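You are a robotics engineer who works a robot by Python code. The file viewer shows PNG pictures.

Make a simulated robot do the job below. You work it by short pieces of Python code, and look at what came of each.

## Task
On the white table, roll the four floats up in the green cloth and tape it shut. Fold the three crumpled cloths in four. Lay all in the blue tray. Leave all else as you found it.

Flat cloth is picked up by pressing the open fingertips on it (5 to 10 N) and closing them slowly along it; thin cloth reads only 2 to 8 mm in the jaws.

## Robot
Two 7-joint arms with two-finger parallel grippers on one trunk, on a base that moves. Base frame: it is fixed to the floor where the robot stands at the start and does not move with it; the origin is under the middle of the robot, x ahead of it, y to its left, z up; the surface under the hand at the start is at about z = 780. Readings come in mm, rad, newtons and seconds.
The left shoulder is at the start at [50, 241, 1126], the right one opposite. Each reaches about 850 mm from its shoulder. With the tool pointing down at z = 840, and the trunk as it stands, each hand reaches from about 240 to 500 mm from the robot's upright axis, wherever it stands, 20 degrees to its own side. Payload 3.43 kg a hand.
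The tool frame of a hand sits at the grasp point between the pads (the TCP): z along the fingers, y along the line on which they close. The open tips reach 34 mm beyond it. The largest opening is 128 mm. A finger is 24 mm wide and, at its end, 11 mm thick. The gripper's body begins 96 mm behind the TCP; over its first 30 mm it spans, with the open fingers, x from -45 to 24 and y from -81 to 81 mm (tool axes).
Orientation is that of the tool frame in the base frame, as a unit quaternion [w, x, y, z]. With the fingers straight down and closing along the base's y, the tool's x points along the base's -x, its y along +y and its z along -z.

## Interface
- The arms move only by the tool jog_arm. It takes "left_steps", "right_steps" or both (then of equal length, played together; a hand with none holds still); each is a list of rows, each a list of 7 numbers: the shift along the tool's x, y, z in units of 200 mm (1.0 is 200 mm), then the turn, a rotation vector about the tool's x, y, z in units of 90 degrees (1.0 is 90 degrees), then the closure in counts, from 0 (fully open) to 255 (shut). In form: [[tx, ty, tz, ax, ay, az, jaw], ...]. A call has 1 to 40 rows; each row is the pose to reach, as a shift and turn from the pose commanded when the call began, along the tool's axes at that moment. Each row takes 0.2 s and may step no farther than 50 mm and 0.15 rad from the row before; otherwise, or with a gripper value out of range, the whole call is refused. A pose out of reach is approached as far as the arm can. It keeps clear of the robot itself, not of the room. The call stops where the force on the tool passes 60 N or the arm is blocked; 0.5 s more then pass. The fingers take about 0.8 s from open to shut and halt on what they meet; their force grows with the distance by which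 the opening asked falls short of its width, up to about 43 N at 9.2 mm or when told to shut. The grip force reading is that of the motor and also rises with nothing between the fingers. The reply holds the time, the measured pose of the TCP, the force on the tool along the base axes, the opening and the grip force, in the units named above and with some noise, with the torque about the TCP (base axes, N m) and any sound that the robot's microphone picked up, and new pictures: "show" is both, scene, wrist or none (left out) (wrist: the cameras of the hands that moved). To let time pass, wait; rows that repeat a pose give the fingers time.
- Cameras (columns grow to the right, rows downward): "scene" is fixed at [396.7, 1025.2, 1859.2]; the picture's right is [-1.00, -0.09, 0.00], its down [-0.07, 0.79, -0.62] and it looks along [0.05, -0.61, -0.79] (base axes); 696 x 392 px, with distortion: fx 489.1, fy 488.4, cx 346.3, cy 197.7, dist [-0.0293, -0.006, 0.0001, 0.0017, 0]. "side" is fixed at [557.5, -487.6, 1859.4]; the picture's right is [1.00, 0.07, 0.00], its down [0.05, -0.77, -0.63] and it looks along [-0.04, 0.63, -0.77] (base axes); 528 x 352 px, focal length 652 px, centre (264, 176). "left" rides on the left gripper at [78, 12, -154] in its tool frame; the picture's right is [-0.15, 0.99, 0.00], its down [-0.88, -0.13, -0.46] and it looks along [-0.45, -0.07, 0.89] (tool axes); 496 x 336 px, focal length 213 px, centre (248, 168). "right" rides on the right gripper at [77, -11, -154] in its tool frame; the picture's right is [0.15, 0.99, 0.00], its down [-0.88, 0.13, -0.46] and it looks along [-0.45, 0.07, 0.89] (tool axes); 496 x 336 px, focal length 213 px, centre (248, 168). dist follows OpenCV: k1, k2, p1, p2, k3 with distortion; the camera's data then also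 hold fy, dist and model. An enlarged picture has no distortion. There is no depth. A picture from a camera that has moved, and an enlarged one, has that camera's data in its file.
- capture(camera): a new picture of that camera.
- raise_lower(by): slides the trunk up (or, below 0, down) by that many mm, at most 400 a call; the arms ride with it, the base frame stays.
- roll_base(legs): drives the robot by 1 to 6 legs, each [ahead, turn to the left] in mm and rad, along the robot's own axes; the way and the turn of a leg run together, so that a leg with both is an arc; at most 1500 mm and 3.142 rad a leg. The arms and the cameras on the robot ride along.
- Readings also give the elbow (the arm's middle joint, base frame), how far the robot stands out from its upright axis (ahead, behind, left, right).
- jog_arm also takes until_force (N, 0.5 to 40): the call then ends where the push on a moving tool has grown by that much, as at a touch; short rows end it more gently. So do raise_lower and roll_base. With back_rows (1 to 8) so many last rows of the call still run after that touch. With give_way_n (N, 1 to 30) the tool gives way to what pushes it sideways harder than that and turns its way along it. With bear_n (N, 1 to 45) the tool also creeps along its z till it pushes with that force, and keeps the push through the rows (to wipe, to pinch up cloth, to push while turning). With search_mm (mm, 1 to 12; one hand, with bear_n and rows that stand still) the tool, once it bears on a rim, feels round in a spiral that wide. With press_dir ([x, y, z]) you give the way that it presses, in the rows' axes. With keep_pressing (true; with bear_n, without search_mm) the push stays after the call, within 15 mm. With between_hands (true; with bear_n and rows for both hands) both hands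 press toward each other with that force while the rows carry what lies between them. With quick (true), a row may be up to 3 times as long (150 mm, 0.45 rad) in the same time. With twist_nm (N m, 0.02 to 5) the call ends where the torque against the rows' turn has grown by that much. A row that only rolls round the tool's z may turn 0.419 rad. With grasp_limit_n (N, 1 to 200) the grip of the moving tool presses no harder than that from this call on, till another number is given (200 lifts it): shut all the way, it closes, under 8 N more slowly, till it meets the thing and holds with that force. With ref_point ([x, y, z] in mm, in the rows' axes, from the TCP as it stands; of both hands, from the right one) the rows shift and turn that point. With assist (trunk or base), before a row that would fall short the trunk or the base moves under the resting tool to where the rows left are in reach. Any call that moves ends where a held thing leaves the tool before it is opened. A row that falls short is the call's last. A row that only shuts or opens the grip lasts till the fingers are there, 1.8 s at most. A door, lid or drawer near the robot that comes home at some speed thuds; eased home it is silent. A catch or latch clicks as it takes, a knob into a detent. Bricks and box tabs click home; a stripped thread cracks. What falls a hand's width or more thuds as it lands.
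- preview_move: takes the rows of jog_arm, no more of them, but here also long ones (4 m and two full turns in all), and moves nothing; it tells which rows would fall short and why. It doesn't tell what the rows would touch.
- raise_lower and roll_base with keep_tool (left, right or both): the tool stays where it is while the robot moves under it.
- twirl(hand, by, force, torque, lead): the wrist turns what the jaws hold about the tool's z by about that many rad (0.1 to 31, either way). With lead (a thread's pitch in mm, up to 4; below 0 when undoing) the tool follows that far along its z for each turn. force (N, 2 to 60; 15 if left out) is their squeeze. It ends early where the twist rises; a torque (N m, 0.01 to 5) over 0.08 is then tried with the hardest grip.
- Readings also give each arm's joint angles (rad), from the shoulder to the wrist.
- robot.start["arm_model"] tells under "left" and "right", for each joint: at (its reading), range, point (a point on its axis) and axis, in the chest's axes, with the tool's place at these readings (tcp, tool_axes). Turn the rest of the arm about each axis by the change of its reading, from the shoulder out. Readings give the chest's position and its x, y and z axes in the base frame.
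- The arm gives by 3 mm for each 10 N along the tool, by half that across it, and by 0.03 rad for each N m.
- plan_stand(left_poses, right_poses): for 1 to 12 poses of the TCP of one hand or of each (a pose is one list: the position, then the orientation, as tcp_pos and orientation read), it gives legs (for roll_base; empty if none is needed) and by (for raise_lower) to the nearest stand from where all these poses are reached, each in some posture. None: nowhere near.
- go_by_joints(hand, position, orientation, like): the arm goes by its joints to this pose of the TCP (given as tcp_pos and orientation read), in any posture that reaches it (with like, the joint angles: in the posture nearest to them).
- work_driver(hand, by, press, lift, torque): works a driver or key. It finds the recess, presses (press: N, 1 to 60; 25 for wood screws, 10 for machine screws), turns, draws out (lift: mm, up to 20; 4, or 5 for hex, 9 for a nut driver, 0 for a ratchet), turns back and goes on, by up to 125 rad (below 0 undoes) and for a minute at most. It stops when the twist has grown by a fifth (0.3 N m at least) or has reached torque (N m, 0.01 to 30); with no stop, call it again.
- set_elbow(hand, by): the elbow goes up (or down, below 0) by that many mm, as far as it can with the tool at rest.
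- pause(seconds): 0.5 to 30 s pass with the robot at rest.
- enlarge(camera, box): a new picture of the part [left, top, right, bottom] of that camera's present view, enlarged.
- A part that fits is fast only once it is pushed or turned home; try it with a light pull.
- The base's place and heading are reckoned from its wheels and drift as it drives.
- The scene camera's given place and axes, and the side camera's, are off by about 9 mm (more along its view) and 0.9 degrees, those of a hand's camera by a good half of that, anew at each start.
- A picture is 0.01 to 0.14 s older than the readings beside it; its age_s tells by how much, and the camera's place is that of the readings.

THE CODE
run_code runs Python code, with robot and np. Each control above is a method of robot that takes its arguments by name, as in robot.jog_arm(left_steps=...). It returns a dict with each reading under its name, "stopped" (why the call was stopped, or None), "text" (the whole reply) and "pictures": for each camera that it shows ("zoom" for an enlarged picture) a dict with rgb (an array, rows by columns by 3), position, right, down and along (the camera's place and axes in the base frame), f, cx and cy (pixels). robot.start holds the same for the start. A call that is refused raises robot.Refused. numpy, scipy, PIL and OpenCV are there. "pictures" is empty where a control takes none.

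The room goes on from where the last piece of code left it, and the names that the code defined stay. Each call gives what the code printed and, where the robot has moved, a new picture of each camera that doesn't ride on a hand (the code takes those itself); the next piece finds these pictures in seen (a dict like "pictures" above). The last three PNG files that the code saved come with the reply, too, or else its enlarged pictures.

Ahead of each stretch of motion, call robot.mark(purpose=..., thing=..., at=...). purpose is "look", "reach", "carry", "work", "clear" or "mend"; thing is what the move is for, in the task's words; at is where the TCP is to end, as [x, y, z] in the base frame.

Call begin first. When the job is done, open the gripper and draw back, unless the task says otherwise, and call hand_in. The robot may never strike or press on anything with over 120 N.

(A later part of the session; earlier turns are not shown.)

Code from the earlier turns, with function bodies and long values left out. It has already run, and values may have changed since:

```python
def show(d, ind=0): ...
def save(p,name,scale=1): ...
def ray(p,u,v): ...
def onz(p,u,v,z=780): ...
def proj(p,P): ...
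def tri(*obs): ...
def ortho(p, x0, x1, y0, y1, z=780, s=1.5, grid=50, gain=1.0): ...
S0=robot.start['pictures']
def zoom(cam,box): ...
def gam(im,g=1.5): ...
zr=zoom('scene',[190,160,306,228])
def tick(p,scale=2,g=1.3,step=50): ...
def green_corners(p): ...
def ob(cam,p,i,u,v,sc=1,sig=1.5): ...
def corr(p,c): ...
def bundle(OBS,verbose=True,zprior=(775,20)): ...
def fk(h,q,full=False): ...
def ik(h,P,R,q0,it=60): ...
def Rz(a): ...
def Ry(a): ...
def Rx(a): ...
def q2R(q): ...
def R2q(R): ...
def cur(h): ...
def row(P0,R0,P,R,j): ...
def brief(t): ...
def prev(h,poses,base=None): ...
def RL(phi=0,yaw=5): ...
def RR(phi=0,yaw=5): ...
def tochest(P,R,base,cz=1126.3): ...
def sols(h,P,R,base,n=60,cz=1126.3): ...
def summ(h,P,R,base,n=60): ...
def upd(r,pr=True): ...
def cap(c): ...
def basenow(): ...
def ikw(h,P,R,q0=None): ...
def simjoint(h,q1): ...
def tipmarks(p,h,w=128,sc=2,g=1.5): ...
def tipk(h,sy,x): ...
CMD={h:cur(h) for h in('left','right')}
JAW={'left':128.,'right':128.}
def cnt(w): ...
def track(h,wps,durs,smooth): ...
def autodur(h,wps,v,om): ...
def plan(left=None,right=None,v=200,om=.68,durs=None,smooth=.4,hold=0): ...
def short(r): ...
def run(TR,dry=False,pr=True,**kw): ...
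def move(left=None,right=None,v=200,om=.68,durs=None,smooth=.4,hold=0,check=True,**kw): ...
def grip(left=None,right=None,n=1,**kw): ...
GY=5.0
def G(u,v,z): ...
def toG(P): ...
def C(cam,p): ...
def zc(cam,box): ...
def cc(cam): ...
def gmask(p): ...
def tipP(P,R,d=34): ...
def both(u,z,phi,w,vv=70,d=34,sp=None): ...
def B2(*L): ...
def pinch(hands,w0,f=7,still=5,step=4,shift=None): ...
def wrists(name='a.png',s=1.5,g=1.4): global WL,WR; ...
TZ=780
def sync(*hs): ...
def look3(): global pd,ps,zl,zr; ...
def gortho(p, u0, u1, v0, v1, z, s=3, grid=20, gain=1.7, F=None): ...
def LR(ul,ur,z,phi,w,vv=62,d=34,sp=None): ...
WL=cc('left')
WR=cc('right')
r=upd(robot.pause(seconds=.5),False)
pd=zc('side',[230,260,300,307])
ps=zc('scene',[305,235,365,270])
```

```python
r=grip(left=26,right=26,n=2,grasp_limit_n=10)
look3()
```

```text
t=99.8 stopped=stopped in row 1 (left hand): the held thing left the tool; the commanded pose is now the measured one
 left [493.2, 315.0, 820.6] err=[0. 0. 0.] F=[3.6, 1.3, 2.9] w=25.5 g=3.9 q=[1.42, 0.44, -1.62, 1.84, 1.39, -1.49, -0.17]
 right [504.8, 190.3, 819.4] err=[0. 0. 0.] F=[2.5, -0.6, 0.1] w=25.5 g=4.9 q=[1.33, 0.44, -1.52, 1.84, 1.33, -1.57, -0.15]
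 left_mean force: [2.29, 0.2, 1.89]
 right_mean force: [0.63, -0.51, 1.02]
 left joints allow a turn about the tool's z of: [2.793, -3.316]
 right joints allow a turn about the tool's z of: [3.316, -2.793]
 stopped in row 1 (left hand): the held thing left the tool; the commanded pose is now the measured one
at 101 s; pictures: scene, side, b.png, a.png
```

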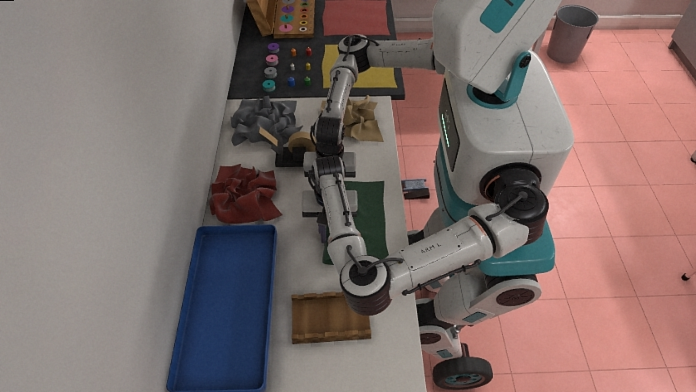

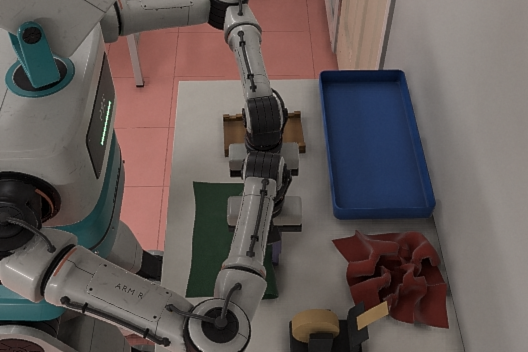

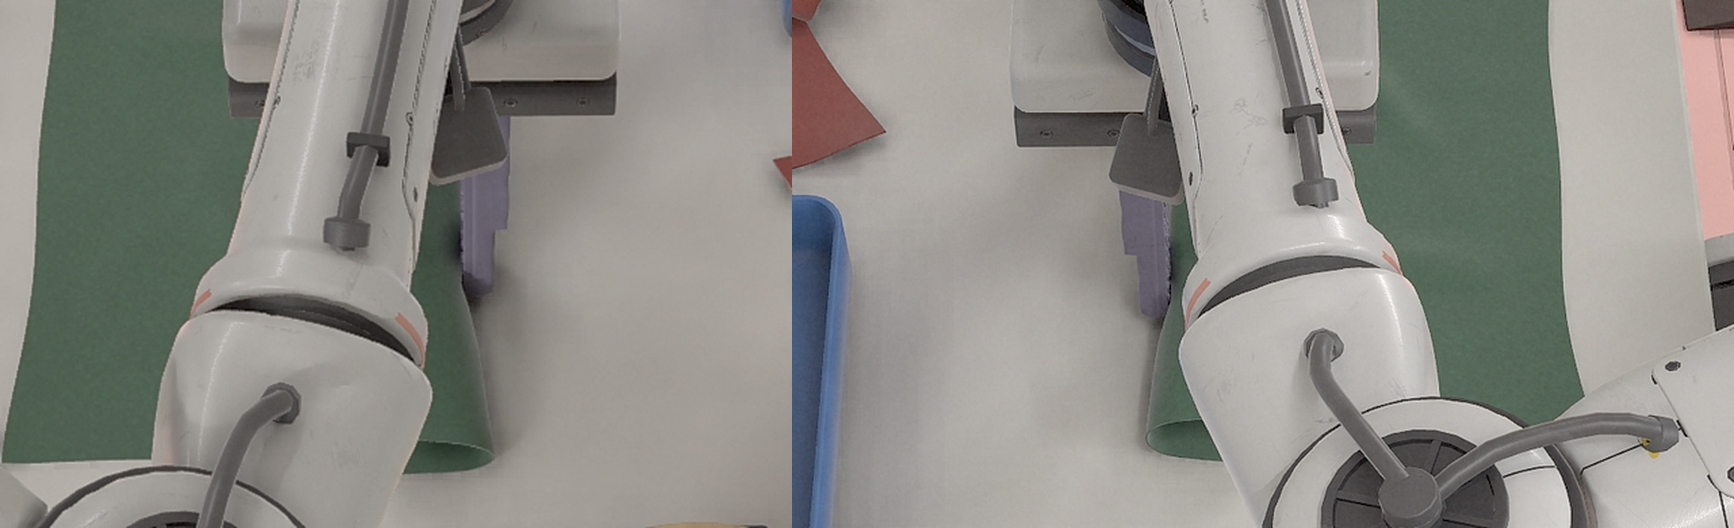

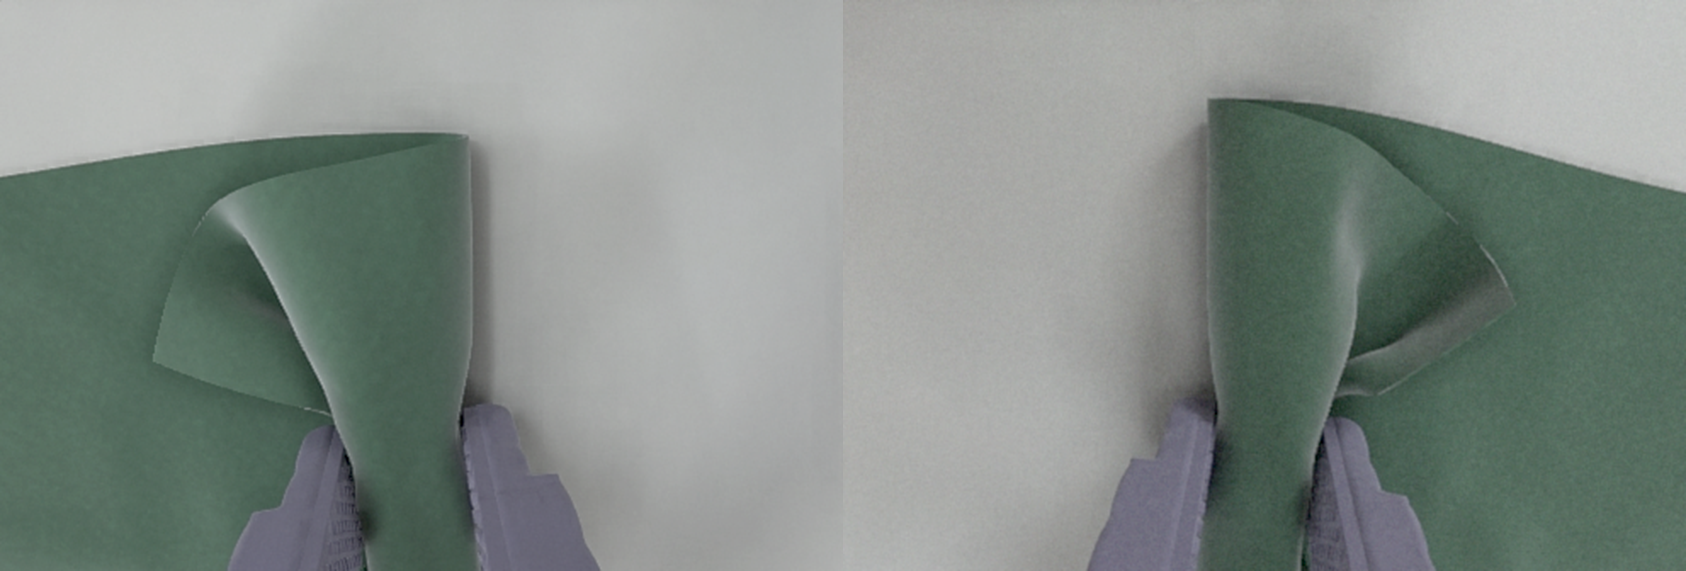

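```python
print(toG(cur('left')[0]),toG(cur('right')[0]))
robot.mark(purpose='work',thing='roll of floats in the green cloth',at=both(60,TZ+29,62,26,62)[0][0].tolist())
r=move(**B2(both(38,TZ+14,20,26,62),both(49,TZ+22,41,26,62),both(60,TZ+29,62,26,62)),om=.45,v=60)
def look4(u=45):
    global pd,ps,zl,zr
    a=proj(C('side',S0['side']),G(u,-85,800)); b=proj(C('scene',S0['scene']),G(u,85,800))
    pd=zc('side',[a[0]-66,a[1]-44,a[0]+66,a[1]+44]); ps=zc('scene',[b[0]-58,b[1]-33,b[0]+58,b[1]+33])
    save(np.concatenate([tick(pd,1.5,1.8),tick(ps,528/ps['rgb'].shape[0],1.8)],1),'b.png')
    zl=zc('left',[130,30,370,200]); zr=zc('right',[130,30,370,200])
    save(np.concatenate([tick(zl,1.7,1.7),tick(zr,1.7,1.7)],1),'a.png')
look4()
```

```text
[ 30.06  62.9  820.6 ] [ 30.75 -62.33 819.4 ]
t=104.0 stopped=None
 left [490.9, 313.3, 824.5] err=[-2.3 -0.8 -0.5] F=[0.2, 1.9, 1.8] w=24.8 g=0.6 q=[1.31, 0.27, -2.15, 2.26, 0.04, -1.89, 0.56]
 right [501.1, 190.4, 824.9] err=[-2.9 -0.2 -0.1] F=[-2.7, -0.2, 0.5] w=24.5 g=0.7 q=[1.24, 0.3, -2.09, 2.25, 0.0, -1.92, 0.5]
 left joints allow a turn about the tool's z of: [4.189, -3.491]
 right joints allow a turn about the tool's z of: [3.491, -2.967]
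at 104 s; pictures: scene, side, b.png, a.png
```

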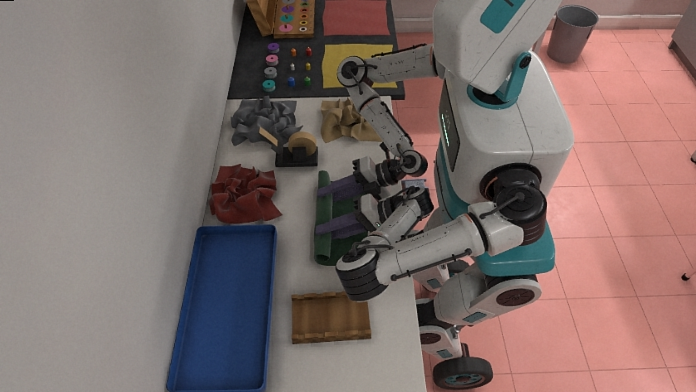

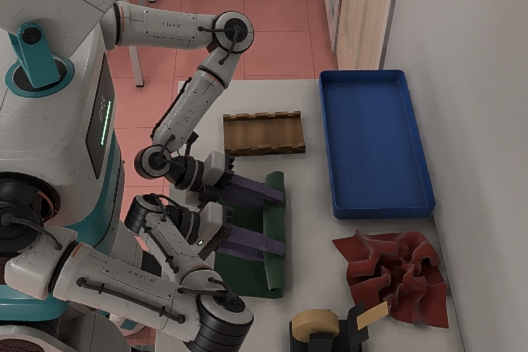

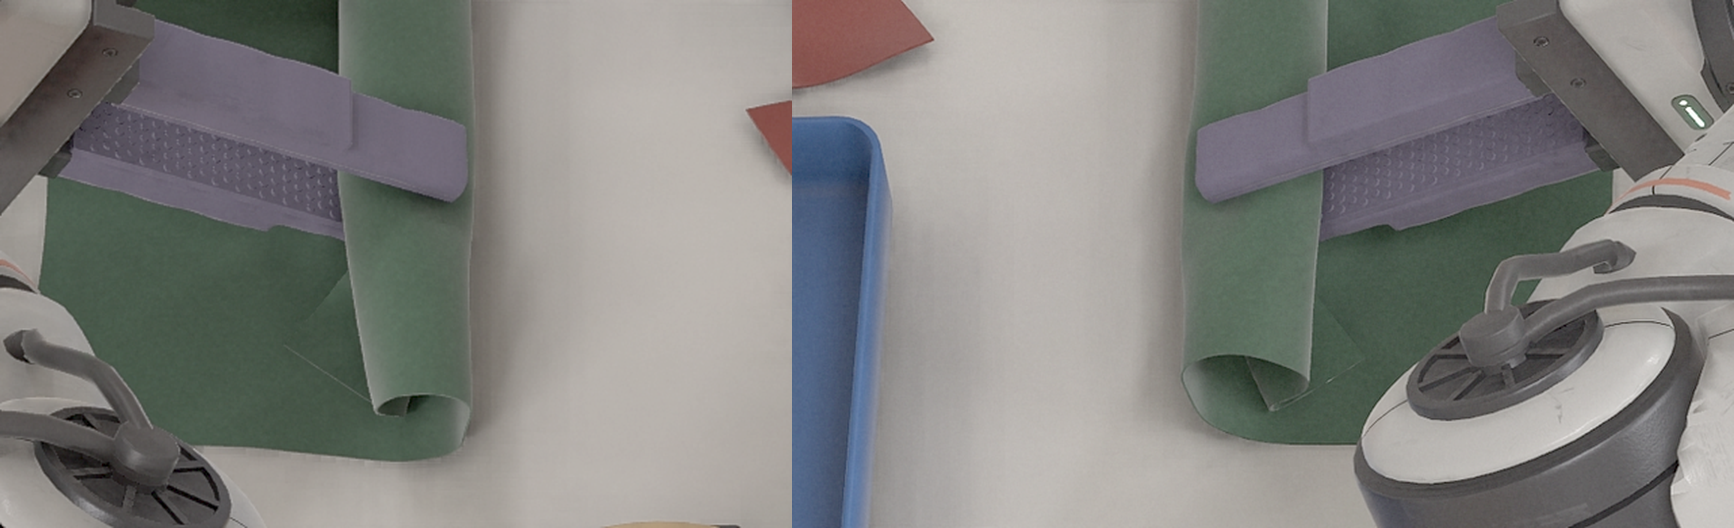

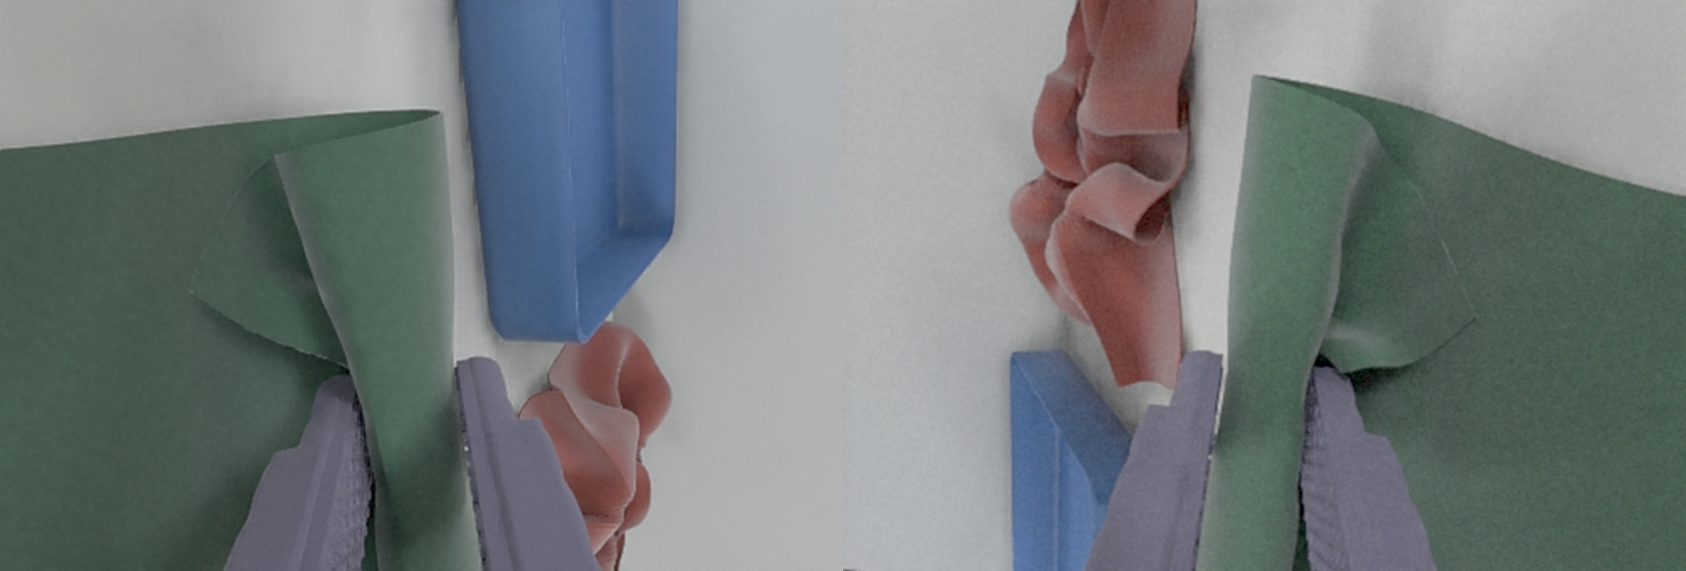

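```python
def tips(h):
    P,R=cur(h); return toG(P+R[:,2]*34)
print(tips('left'),tips('right'))
sync()
u0=57.5; h0=TZ+28.7
s,c=np.sin(np.radians(62)),np.cos(np.radians(62))
def rel(w,vv,back=0,dz=0,phi=62):
    k=(w-25)/2
    return both(u0+k*c-back*s,h0+k*s+back*c+dz,phi,w,vv)
robot.mark(purpose='clear',thing='roll of floats in the green cloth',at=rel(44,125,35,10,52)[0][0].tolist())
r=move(**B2(rel(40,66,0,-1),rel(44,112,0,-3),rel(44,128,30,12,52)),durs=[.8,1.4,.8],smooth=.2)
look4()
```

```text
[ 57.58  61.39 808.42] [ 57.   -61.73 808.77]
Traceback (most recent call last):
  File "code37", line 12, in <module>
    r=move(**B2(rel(40,66,0,-1),rel(44,112,0,-3),rel(44,128,30,12,52)),durs=[.8,1.4,.8],smooth=.2)
  File "code18", line 56, in move
    if 'fall short' in t: raise RuntimeError(t)
                          ^^^^^^^^^^^^^^^^^^^^^
RuntimeError: left hand would fall short: row 16 (row 16: joint 4 at its end (1 is at the shoulder); short by 7.0 mm and 0.017 rad; the last pose is in reach with the trunk moved by 50.0 mm; with assist the robot looks for a place from which the rows are in reach)
right hand would fall short: row 16 (row 16: joint 4 at its end (1 is at the shoulder); short by 6.0 mm and 0.017 rad; the last pose is in reach with the trunk moved by 50.0 mm; with assist the robot looks for a place from which the rows are in reach)
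at 104 s; pictures: scene, side
```

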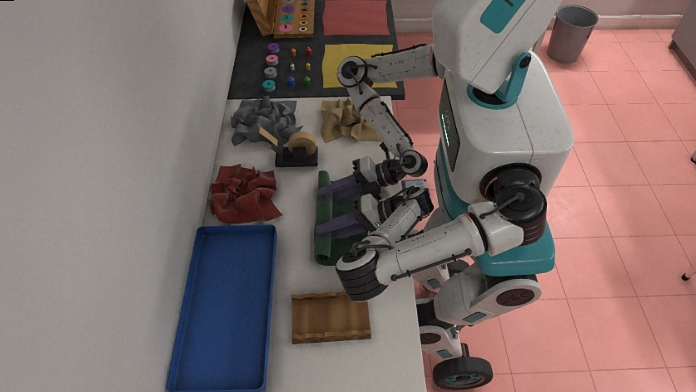

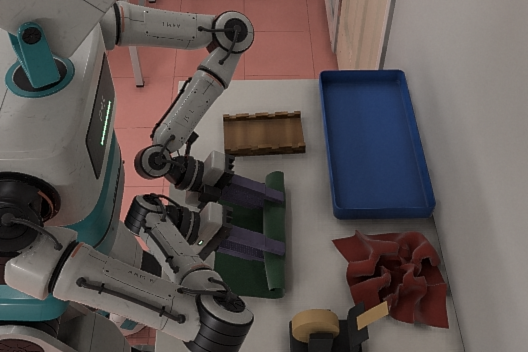

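```python
r=move(**B2(rel(40,66,0,-1),rel(44,112,0,-3),rel(44,126,26,4,44)),durs=[.8,1.4,.8],smooth=.2)
look4()
```

```text
t=107.6 stopped=None
 left [473.6, 376.8, 857.9] err=[0.5 0.2 0.1] F=[1.0, 0.6, 0.5] w=44.8 g=0.0 q=[1.56, 0.61, -2.02, 2.49, 0.48, -1.61, 0.44]
 right [495.9, 126.1, 858.6] err=[0.9 0.6 0.8] F=[-1.2, -0.7, 0.8] w=44.5 g=0.1 q=[1.45, 0.62, -1.92, 2.48, 0.46, -1.69, 0.38]
 left joints allow a turn about the tool's z of: [4.014, -4.189]
 right joints allow a turn about the tool's z of: [4.014, -4.189]
at 108 s; pictures: scene, side, b.png, a.png
```

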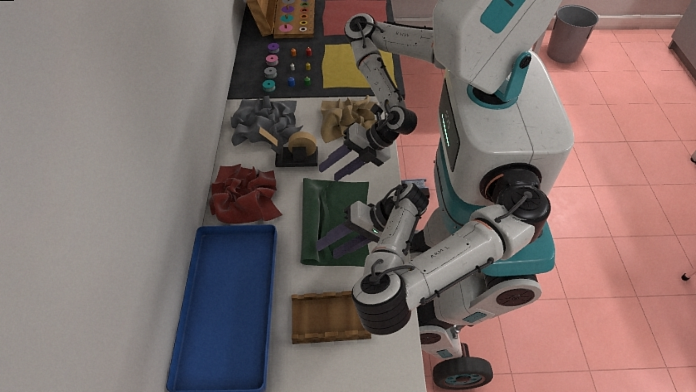

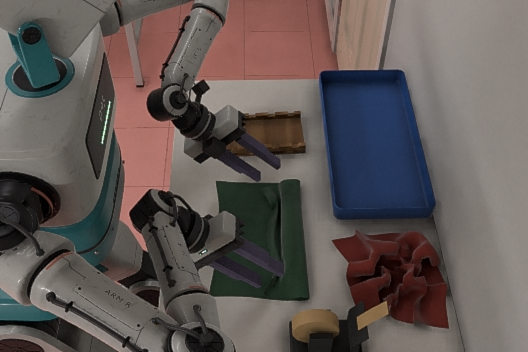

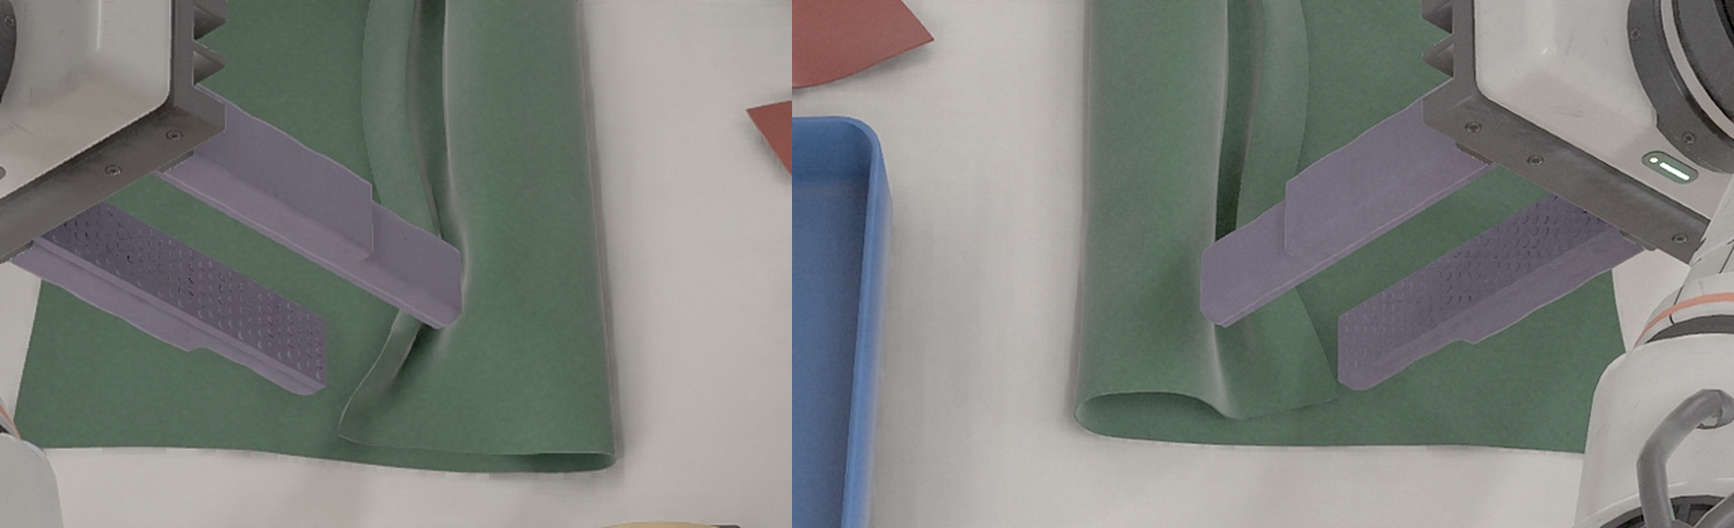

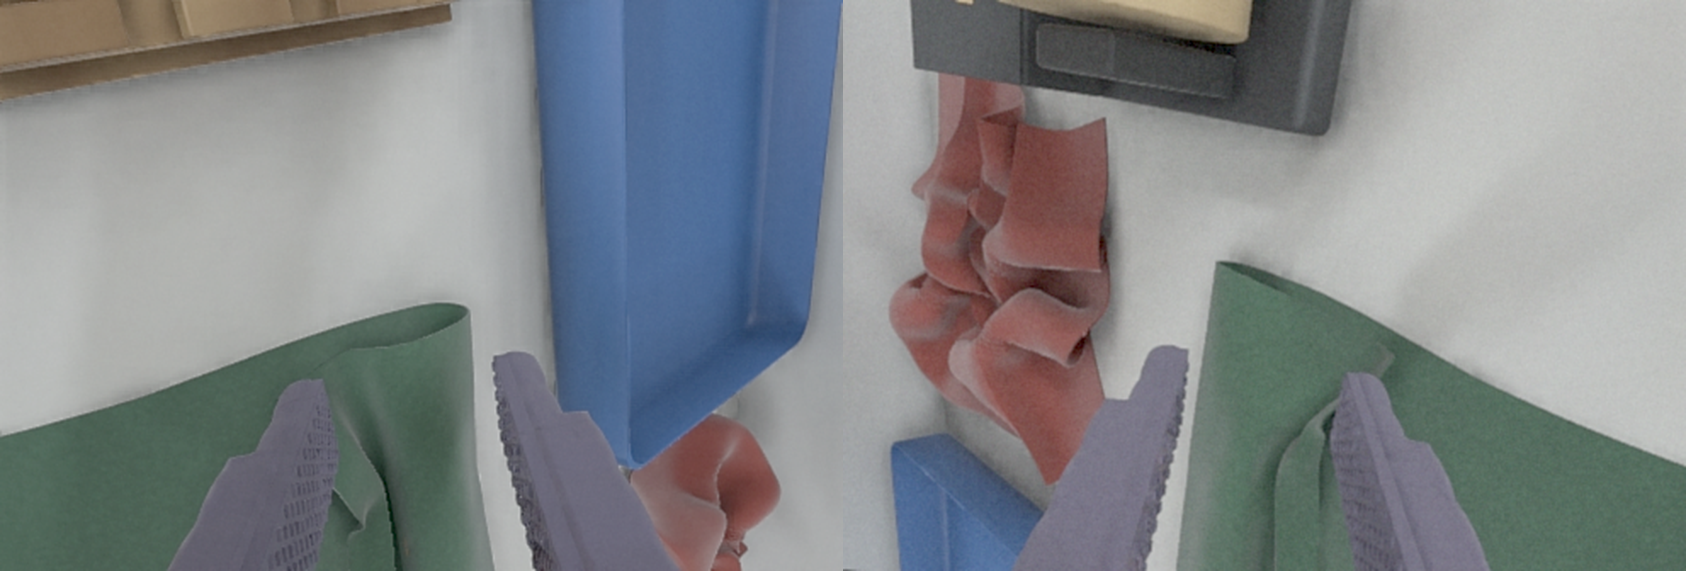

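```python
pd=zc('side',[205,170,335,310]); ps=zc('scene',[285,170,405,275])
save(np.concatenate([gortho(pd,-80,130,-160,160,795),gortho(ps,-80,130,-160,160,795)],1),'a.png')
pd2=zc('side',[250,172,322,220]); ps2=zc('scene',[290,172,360,212])
save(np.concatenate([tick(pd2,1.5,1.8),tick(ps2,528/ps2['rgb'].shape[0],1.8)],1),'b.png')
```

```text
at 108 s; pictures: a.png, b.png
```

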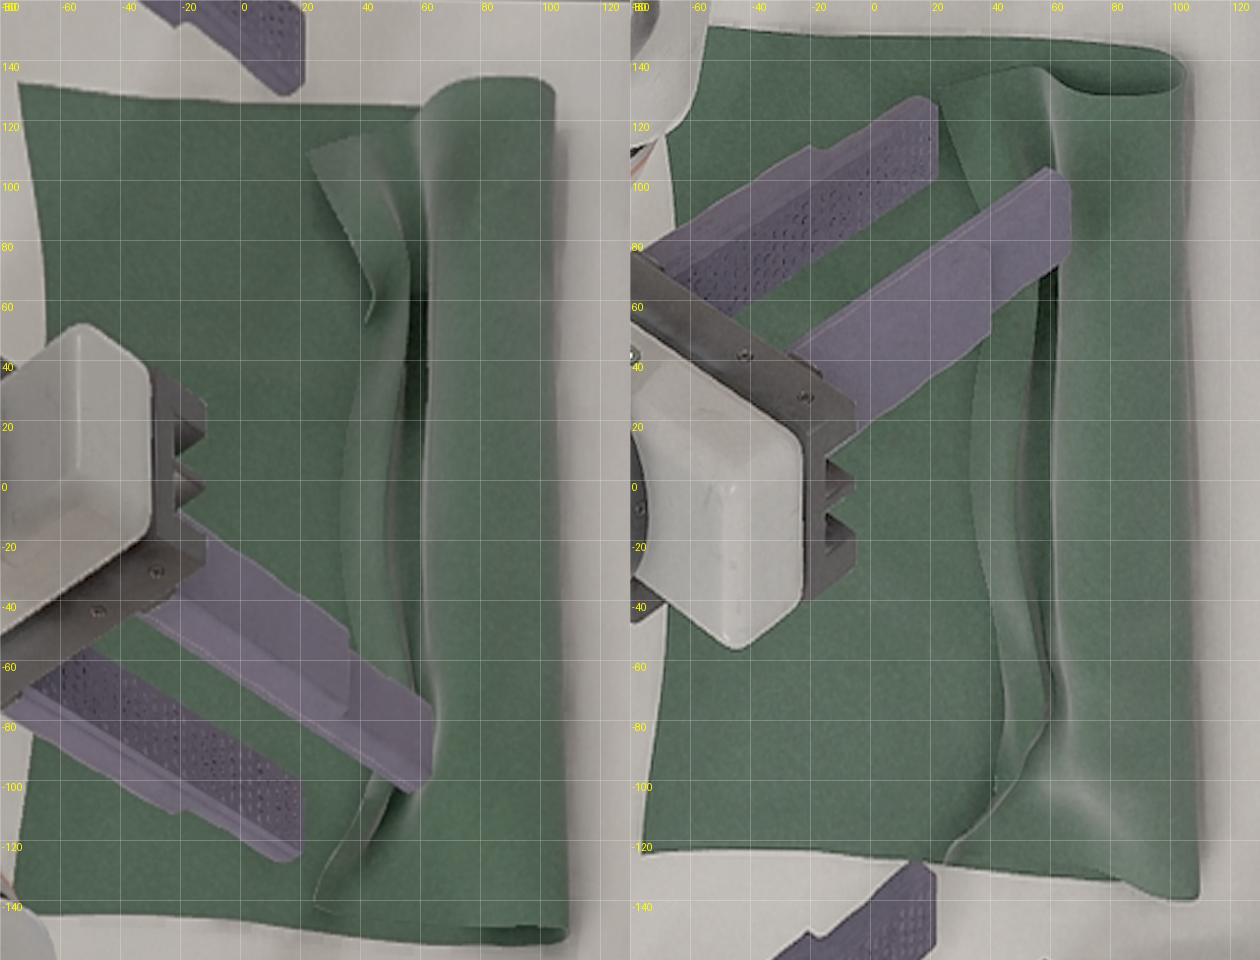

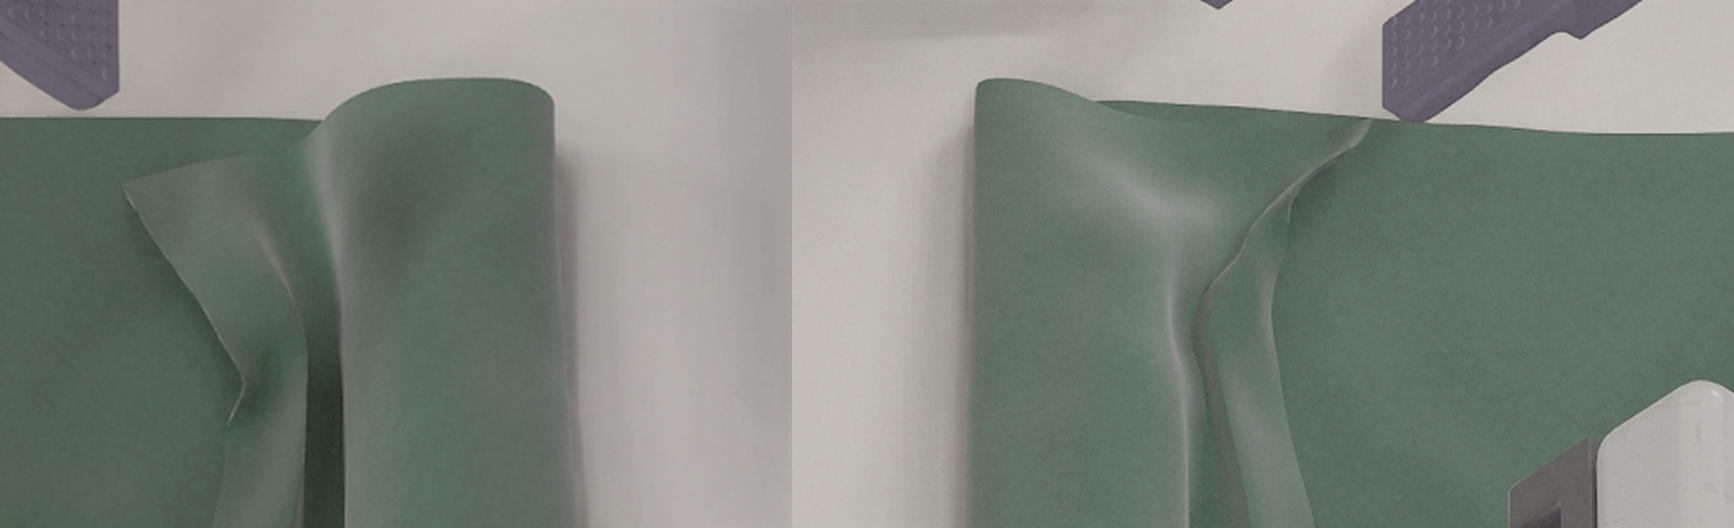

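```python
WL=cc('left'); WR=cc('right')
def silh(p,vs,z=800,ur=(60,200)):
    m=gmask(p); o=toG(p['position']); out=[]
    for v in vs:
        us=np.arange(*ur,.5); uv=proj(p,[G(u,v,z) for u in us]).astype(int)
        ok=(uv[:,0]>=0)&(uv[:,0]<m.shape[1])&(uv[:,1]>=0)&(uv[:,1]<m.shape[0])
        k=np.zeros(len(us),bool); k[ok]=m[uv[ok,1],uv[ok,0]]
        if k.any():
            u=us[k].max(); sl=(o[2]-z)/(u-o[0]); out.append((v,u,round(np.degrees(np.arctan(sl)),1)))
    return o.round(0),out
print(silh(WL,[20,40,60,80,100,120])); print(silh(WR,[-20,-40,-60,-80,-100,-120]))
save(np.concatenate([gortho(WL,-80,150,-160,160,800),gortho(WR,-80,150,-160,160,800)],1),'a.png')
```

```text
(array([-80., 201., 973.]), [(20, np.float64(96.5), np.float64(44.5)), (40, np.float64(95.5), np.float64(44.7)), (60, np.float64(94.0), np.float64(44.9)), (80, np.float64(93.5), np.float64(45.0)), (100, np.float64(98.5), np.float64(44.2)), (120, np.float64(100.0), np.float64(44.0))])
(array([ -88., -203.,  984.]), [(-20, np.float64(101.0), np.float64(44.2)), (-40, np.float64(102.0), np.float64(44.1)), (-60, np.float64(101.0), np.float64(44.2)), (-80, np.float64(102.5), np.float64(44.0)), (-100, np.float64(101.5), np.float64(44.2)), (-120, np.float64(101.5), np.float64(44.2))])
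at 108 s; pictures: a.png
```

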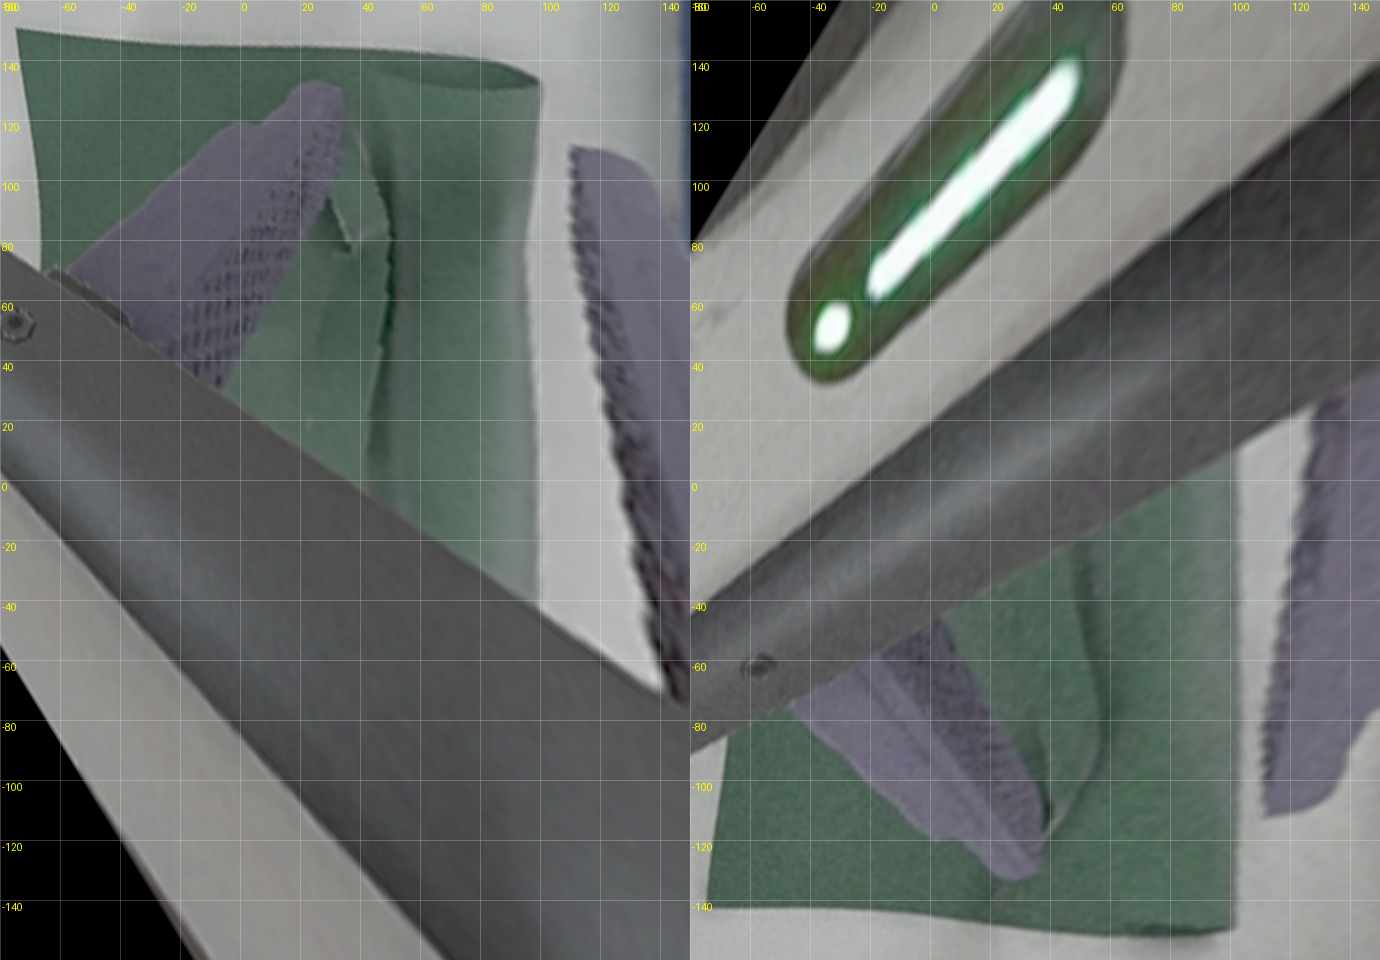

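```python
def palm(uc,hc,phi,vv=57,w=0,sp=None):
    # uc,hc: outer tip corner of the near finger
    s,c=np.sin(np.radians(phi)),np.cos(np.radians(phi)); k=w/2+11
    return both(uc+k*c,TZ+hc+k*s,phi,w,vv,34,sp)
robot.mark(purpose='reach',thing='roll of floats in the green cloth',at=palm(116,12,55)[0][0].tolist())
r=move(**B2(palm(75,45,48,85,20,110),palm(120,36,55,57,0,110),palm(116,12,55,57,0,50)),grasp_limit_n=200,pr=False)
robot.mark(purpose='work',thing='roll of floats in the green cloth',at=palm(55,22,55)[0][0].tolist())
r=move(**B2(palm(85,18,55),palm(55,22,55)),v=35,smooth=.2)
look4(60)
```

```text
t=112.5 stopped=None
 left [497.4, 310.1, 830.3] err=[ 0.3  0.7 -0.2] F=[0.2, 2.0, 0.2] w=0.0 g=33.6 q=[1.39, 0.3, -2.08, 2.27, 0.24, -1.79, 0.55]
 right [507.6, 196.6, 830.7] err=[0.6 0.8 0.2] F=[-1.6, -0.3, 0.5] w=0.0 g=33.6 q=[1.31, 0.3, -2.01, 2.25, 0.21, -1.84, 0.48]
 left joints allow a turn about the tool's z of: [2.269, -2.967]
 right joints allow a turn about the tool's z of: [2.967, -2.618]
at 113 s; pictures: scene, side, b.png, a.png
```

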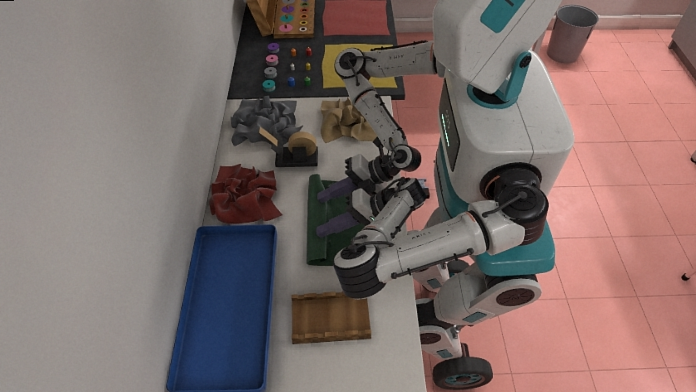

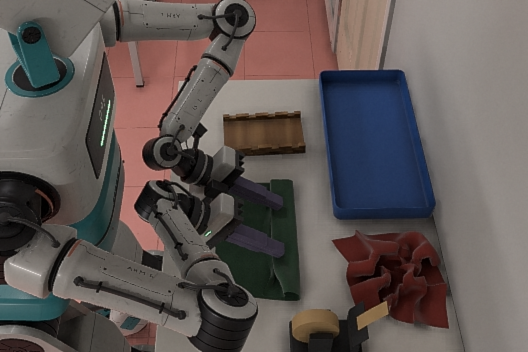

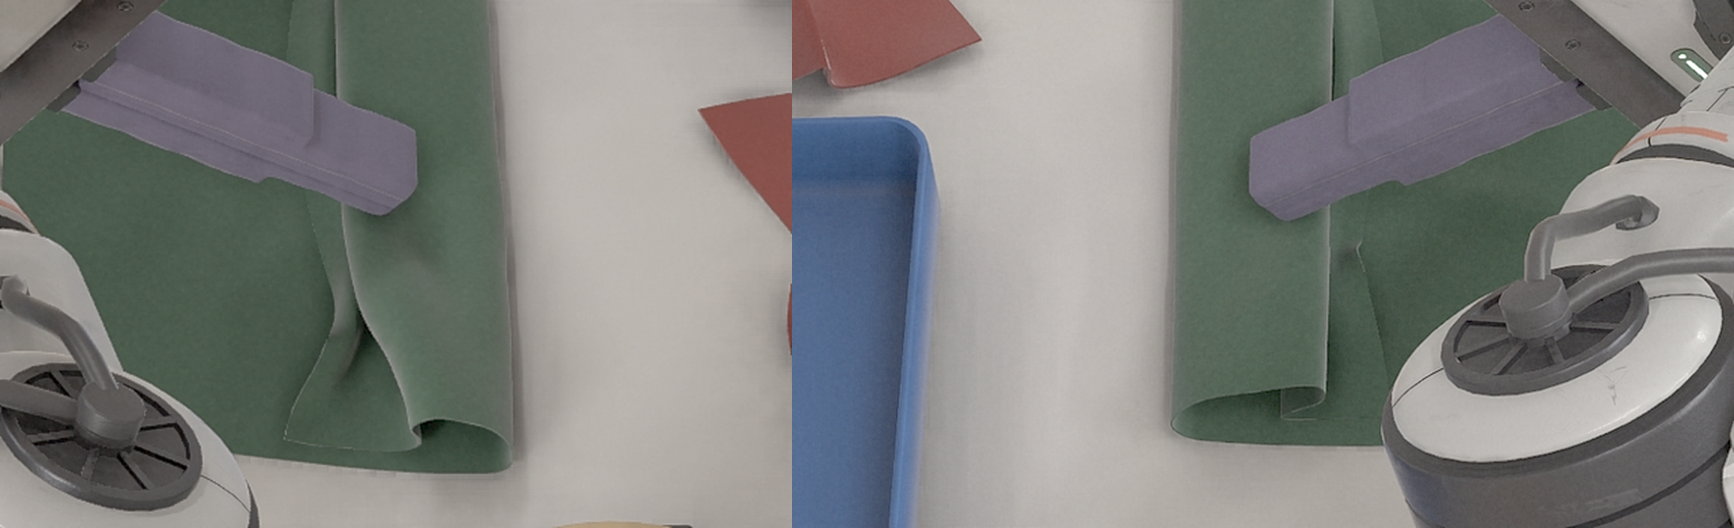

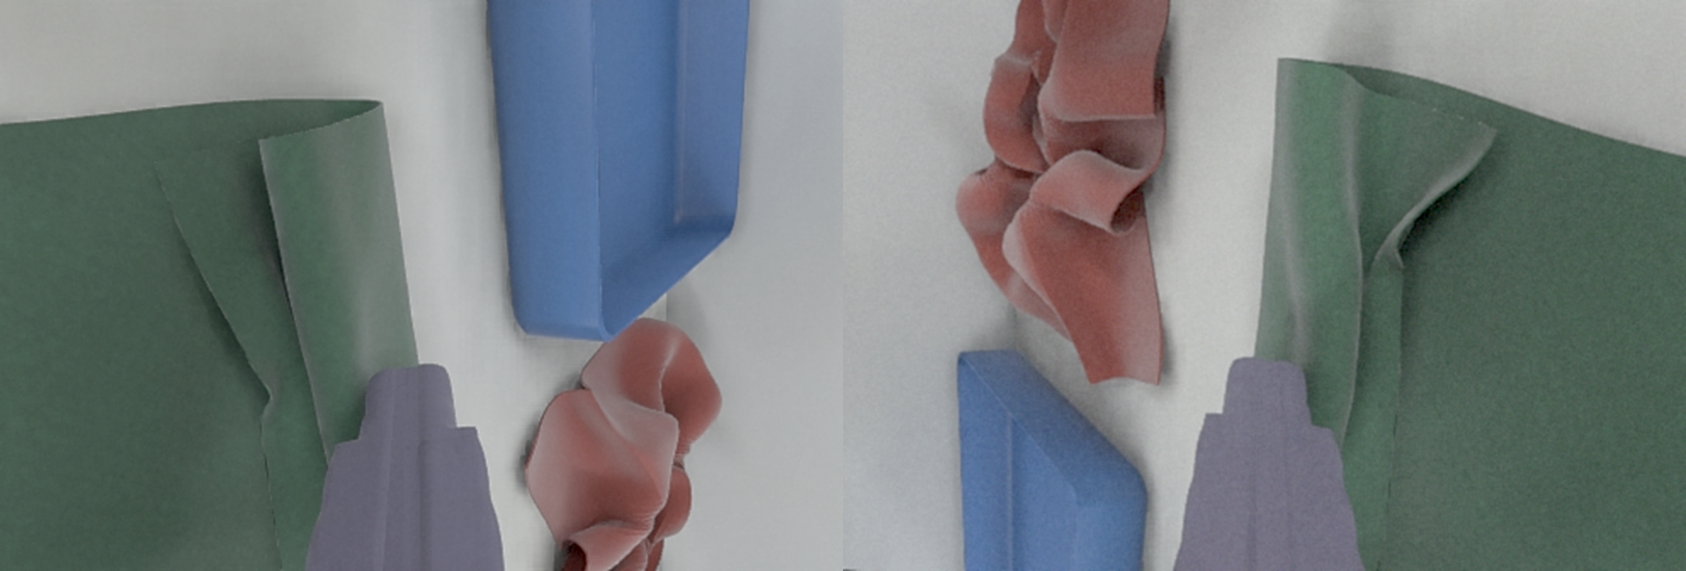

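```python
def top2(u0=-90,u1=130,z=795,name='a.png',s=3):
    global pd,ps
    def bx(cam):
        uv=proj(C(cam,S0[cam]),[G(u,v,z) for u in(u0,u1) for v in(-160,160)]); return [*uv.min(0),*uv.max(0)]
    pd=zc('side',bx('side')); ps=zc('scene',bx('scene'))
    save(np.concatenate([gortho(pd,u0,u1,-160,160,z,s),gortho(ps,u0,u1,-160,160,z,s)],1),name)
top2()
def ends(u,name='b.png',z=795,hw=36):
    global pe,pf
    a=proj(C('side',S0['side']),G(u,-130,z)); b=proj(C('scene',S0['scene']),G(u,130,z))
    pe=zc('side',[a[0]-hw*1.1,a[1]-hw*.73,a[0]+hw*1.1,a[1]+hw*.73]); pf=zc('scene',[b[0]-hw,b[1]-hw*.56,b[0]+hw,b[1]+hw*.56])
    save(np.concatenate([tick(pe,1.5,1.9),tick(pf,528/pf['rgb'].shape[0],1.9)],1),name)
ends(55)
```

```text
at 113 s; pictures: a.png, b.png
```

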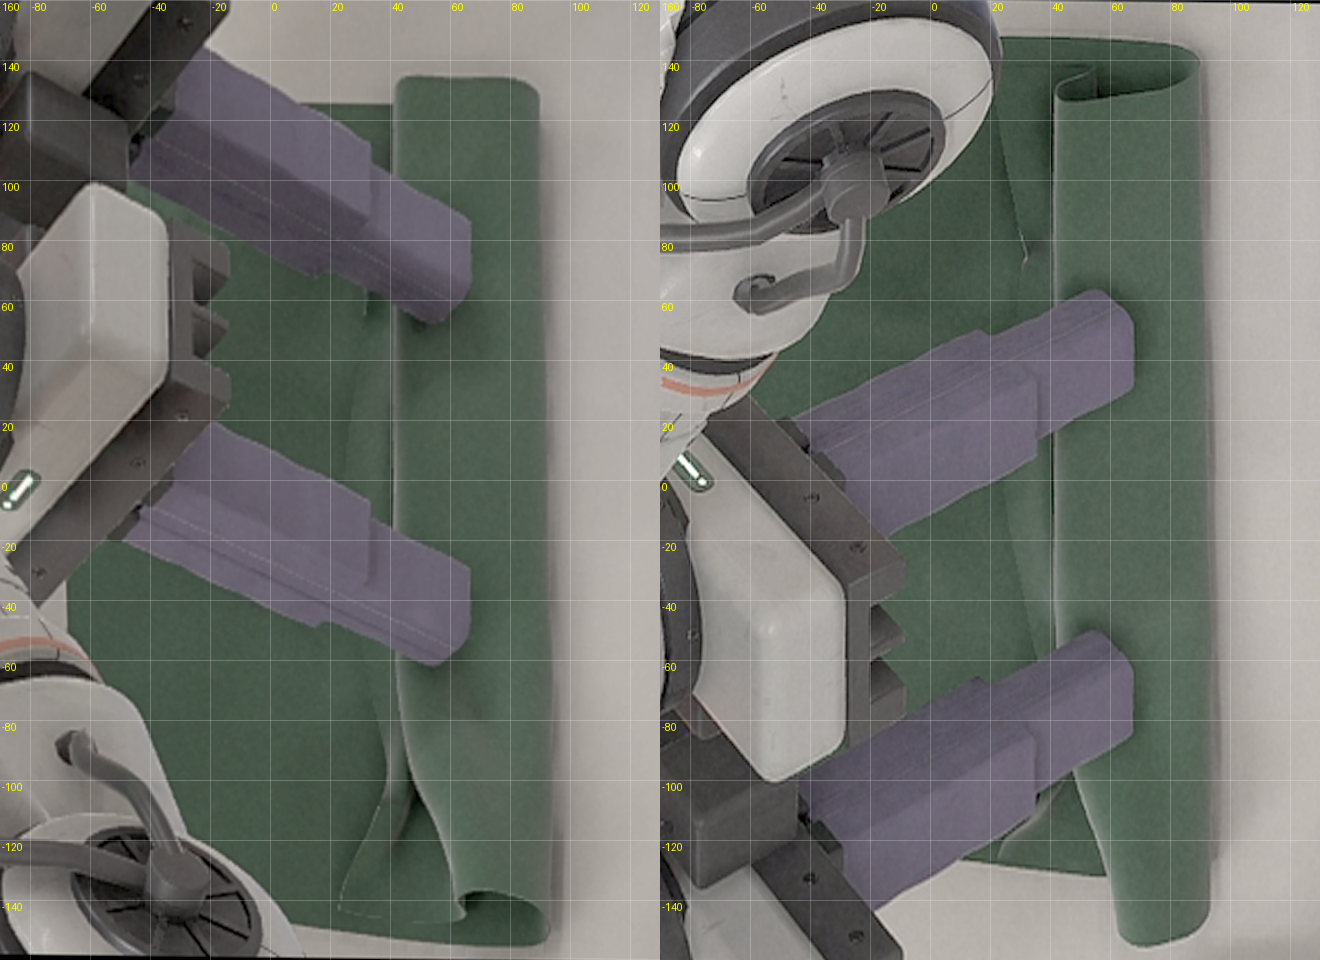

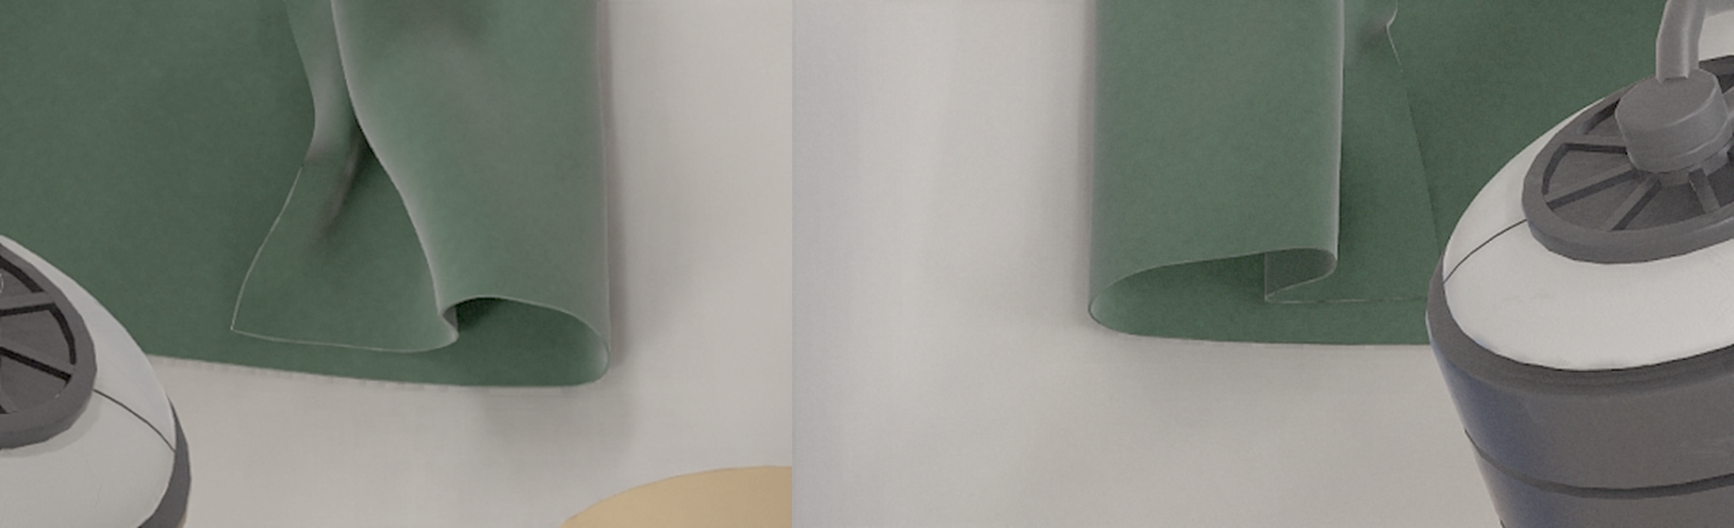

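```python
robot.mark(purpose='reach',thing='roll of floats in the green cloth',at=both(99,TZ+18.5,0,22,57)[0][0].tolist())
r=move(**B2(both(70,TZ+42,40,22,57,34,100),both(99,TZ+36,4,22,57,34,100),both(99,TZ+18.5,0,22,57,34,40)))
def stroke(u1,f=5,v=45,still=3,w=22,vv=57):
    TR={}
    for h,sg in(('left',1),('right',-1)):
        P,R=CMD[h]; u0=toG(P)[0]; n=max(3,int(np.ceil(abs(u1-u0)/v/.2))); e=Rz(GY)[:,0]
        TR[h]=[(P,R,JAW[h])]*still+[(P+e*(u1-u0)*(k+1)/n,R,JAW[h]) for k in range(n)]
    return run(TR,bear_n=f)
robot.mark(purpose='work',thing='roll of floats in the green cloth',at=both(25,TZ+17,0,22,57)[0][0].tolist())
r=stroke(25)
print(tips('left'),tips('right'))
look4(40)
```

```text
t=115.2 stopped=None
 left [562.6, 315.4, 832.5] err=[ 0.2  0.3 -0. ] F=[0.5, 0.0, 0.5] w=22.0 g=0.1 q=[1.48, 0.34, -1.64, 1.53, 1.5, -1.47, -0.39]
 right [572.5, 201.9, 832.4] err=[ 0.2  0.3 -0.1] F=[0.0, -0.7, 1.4] w=22.0 g=0.1 q=[1.41, 0.34, -1.54, 1.53, 1.42, -1.55, -0.37]
 left joints allow a turn about the tool's z of: [2.618, -2.967]
 right joints allow a turn about the tool's z of: [2.967, -2.618]
t=118.0 stopped=None
 left [489.0, 308.8, 828.0] err=[0. 0. 0.] F=[2.3, 0.0, 4.8] w=22.0 g=0.3 q=[1.46, 0.43, -1.65, 1.84, 1.44, -1.48, -0.16]
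 right [499.3, 195.7, 829.1] err=[0. 0. 0.] F=[1.6, -0.4, 5.4] w=22.0 g=0.0 q=[1.38, 0.42, -1.55, 1.84, 1.38, -1.57, -0.14]
 left joints allow a turn about the tool's z of: [2.618, -2.967]
 right joints allow a turn about the tool's z of: [2.967, -2.618]
[ 25.52  56.89 794.  ] [ 25.93 -56.67 795.1 ]
at 118 s; pictures: scene, side, b.png, a.png
```

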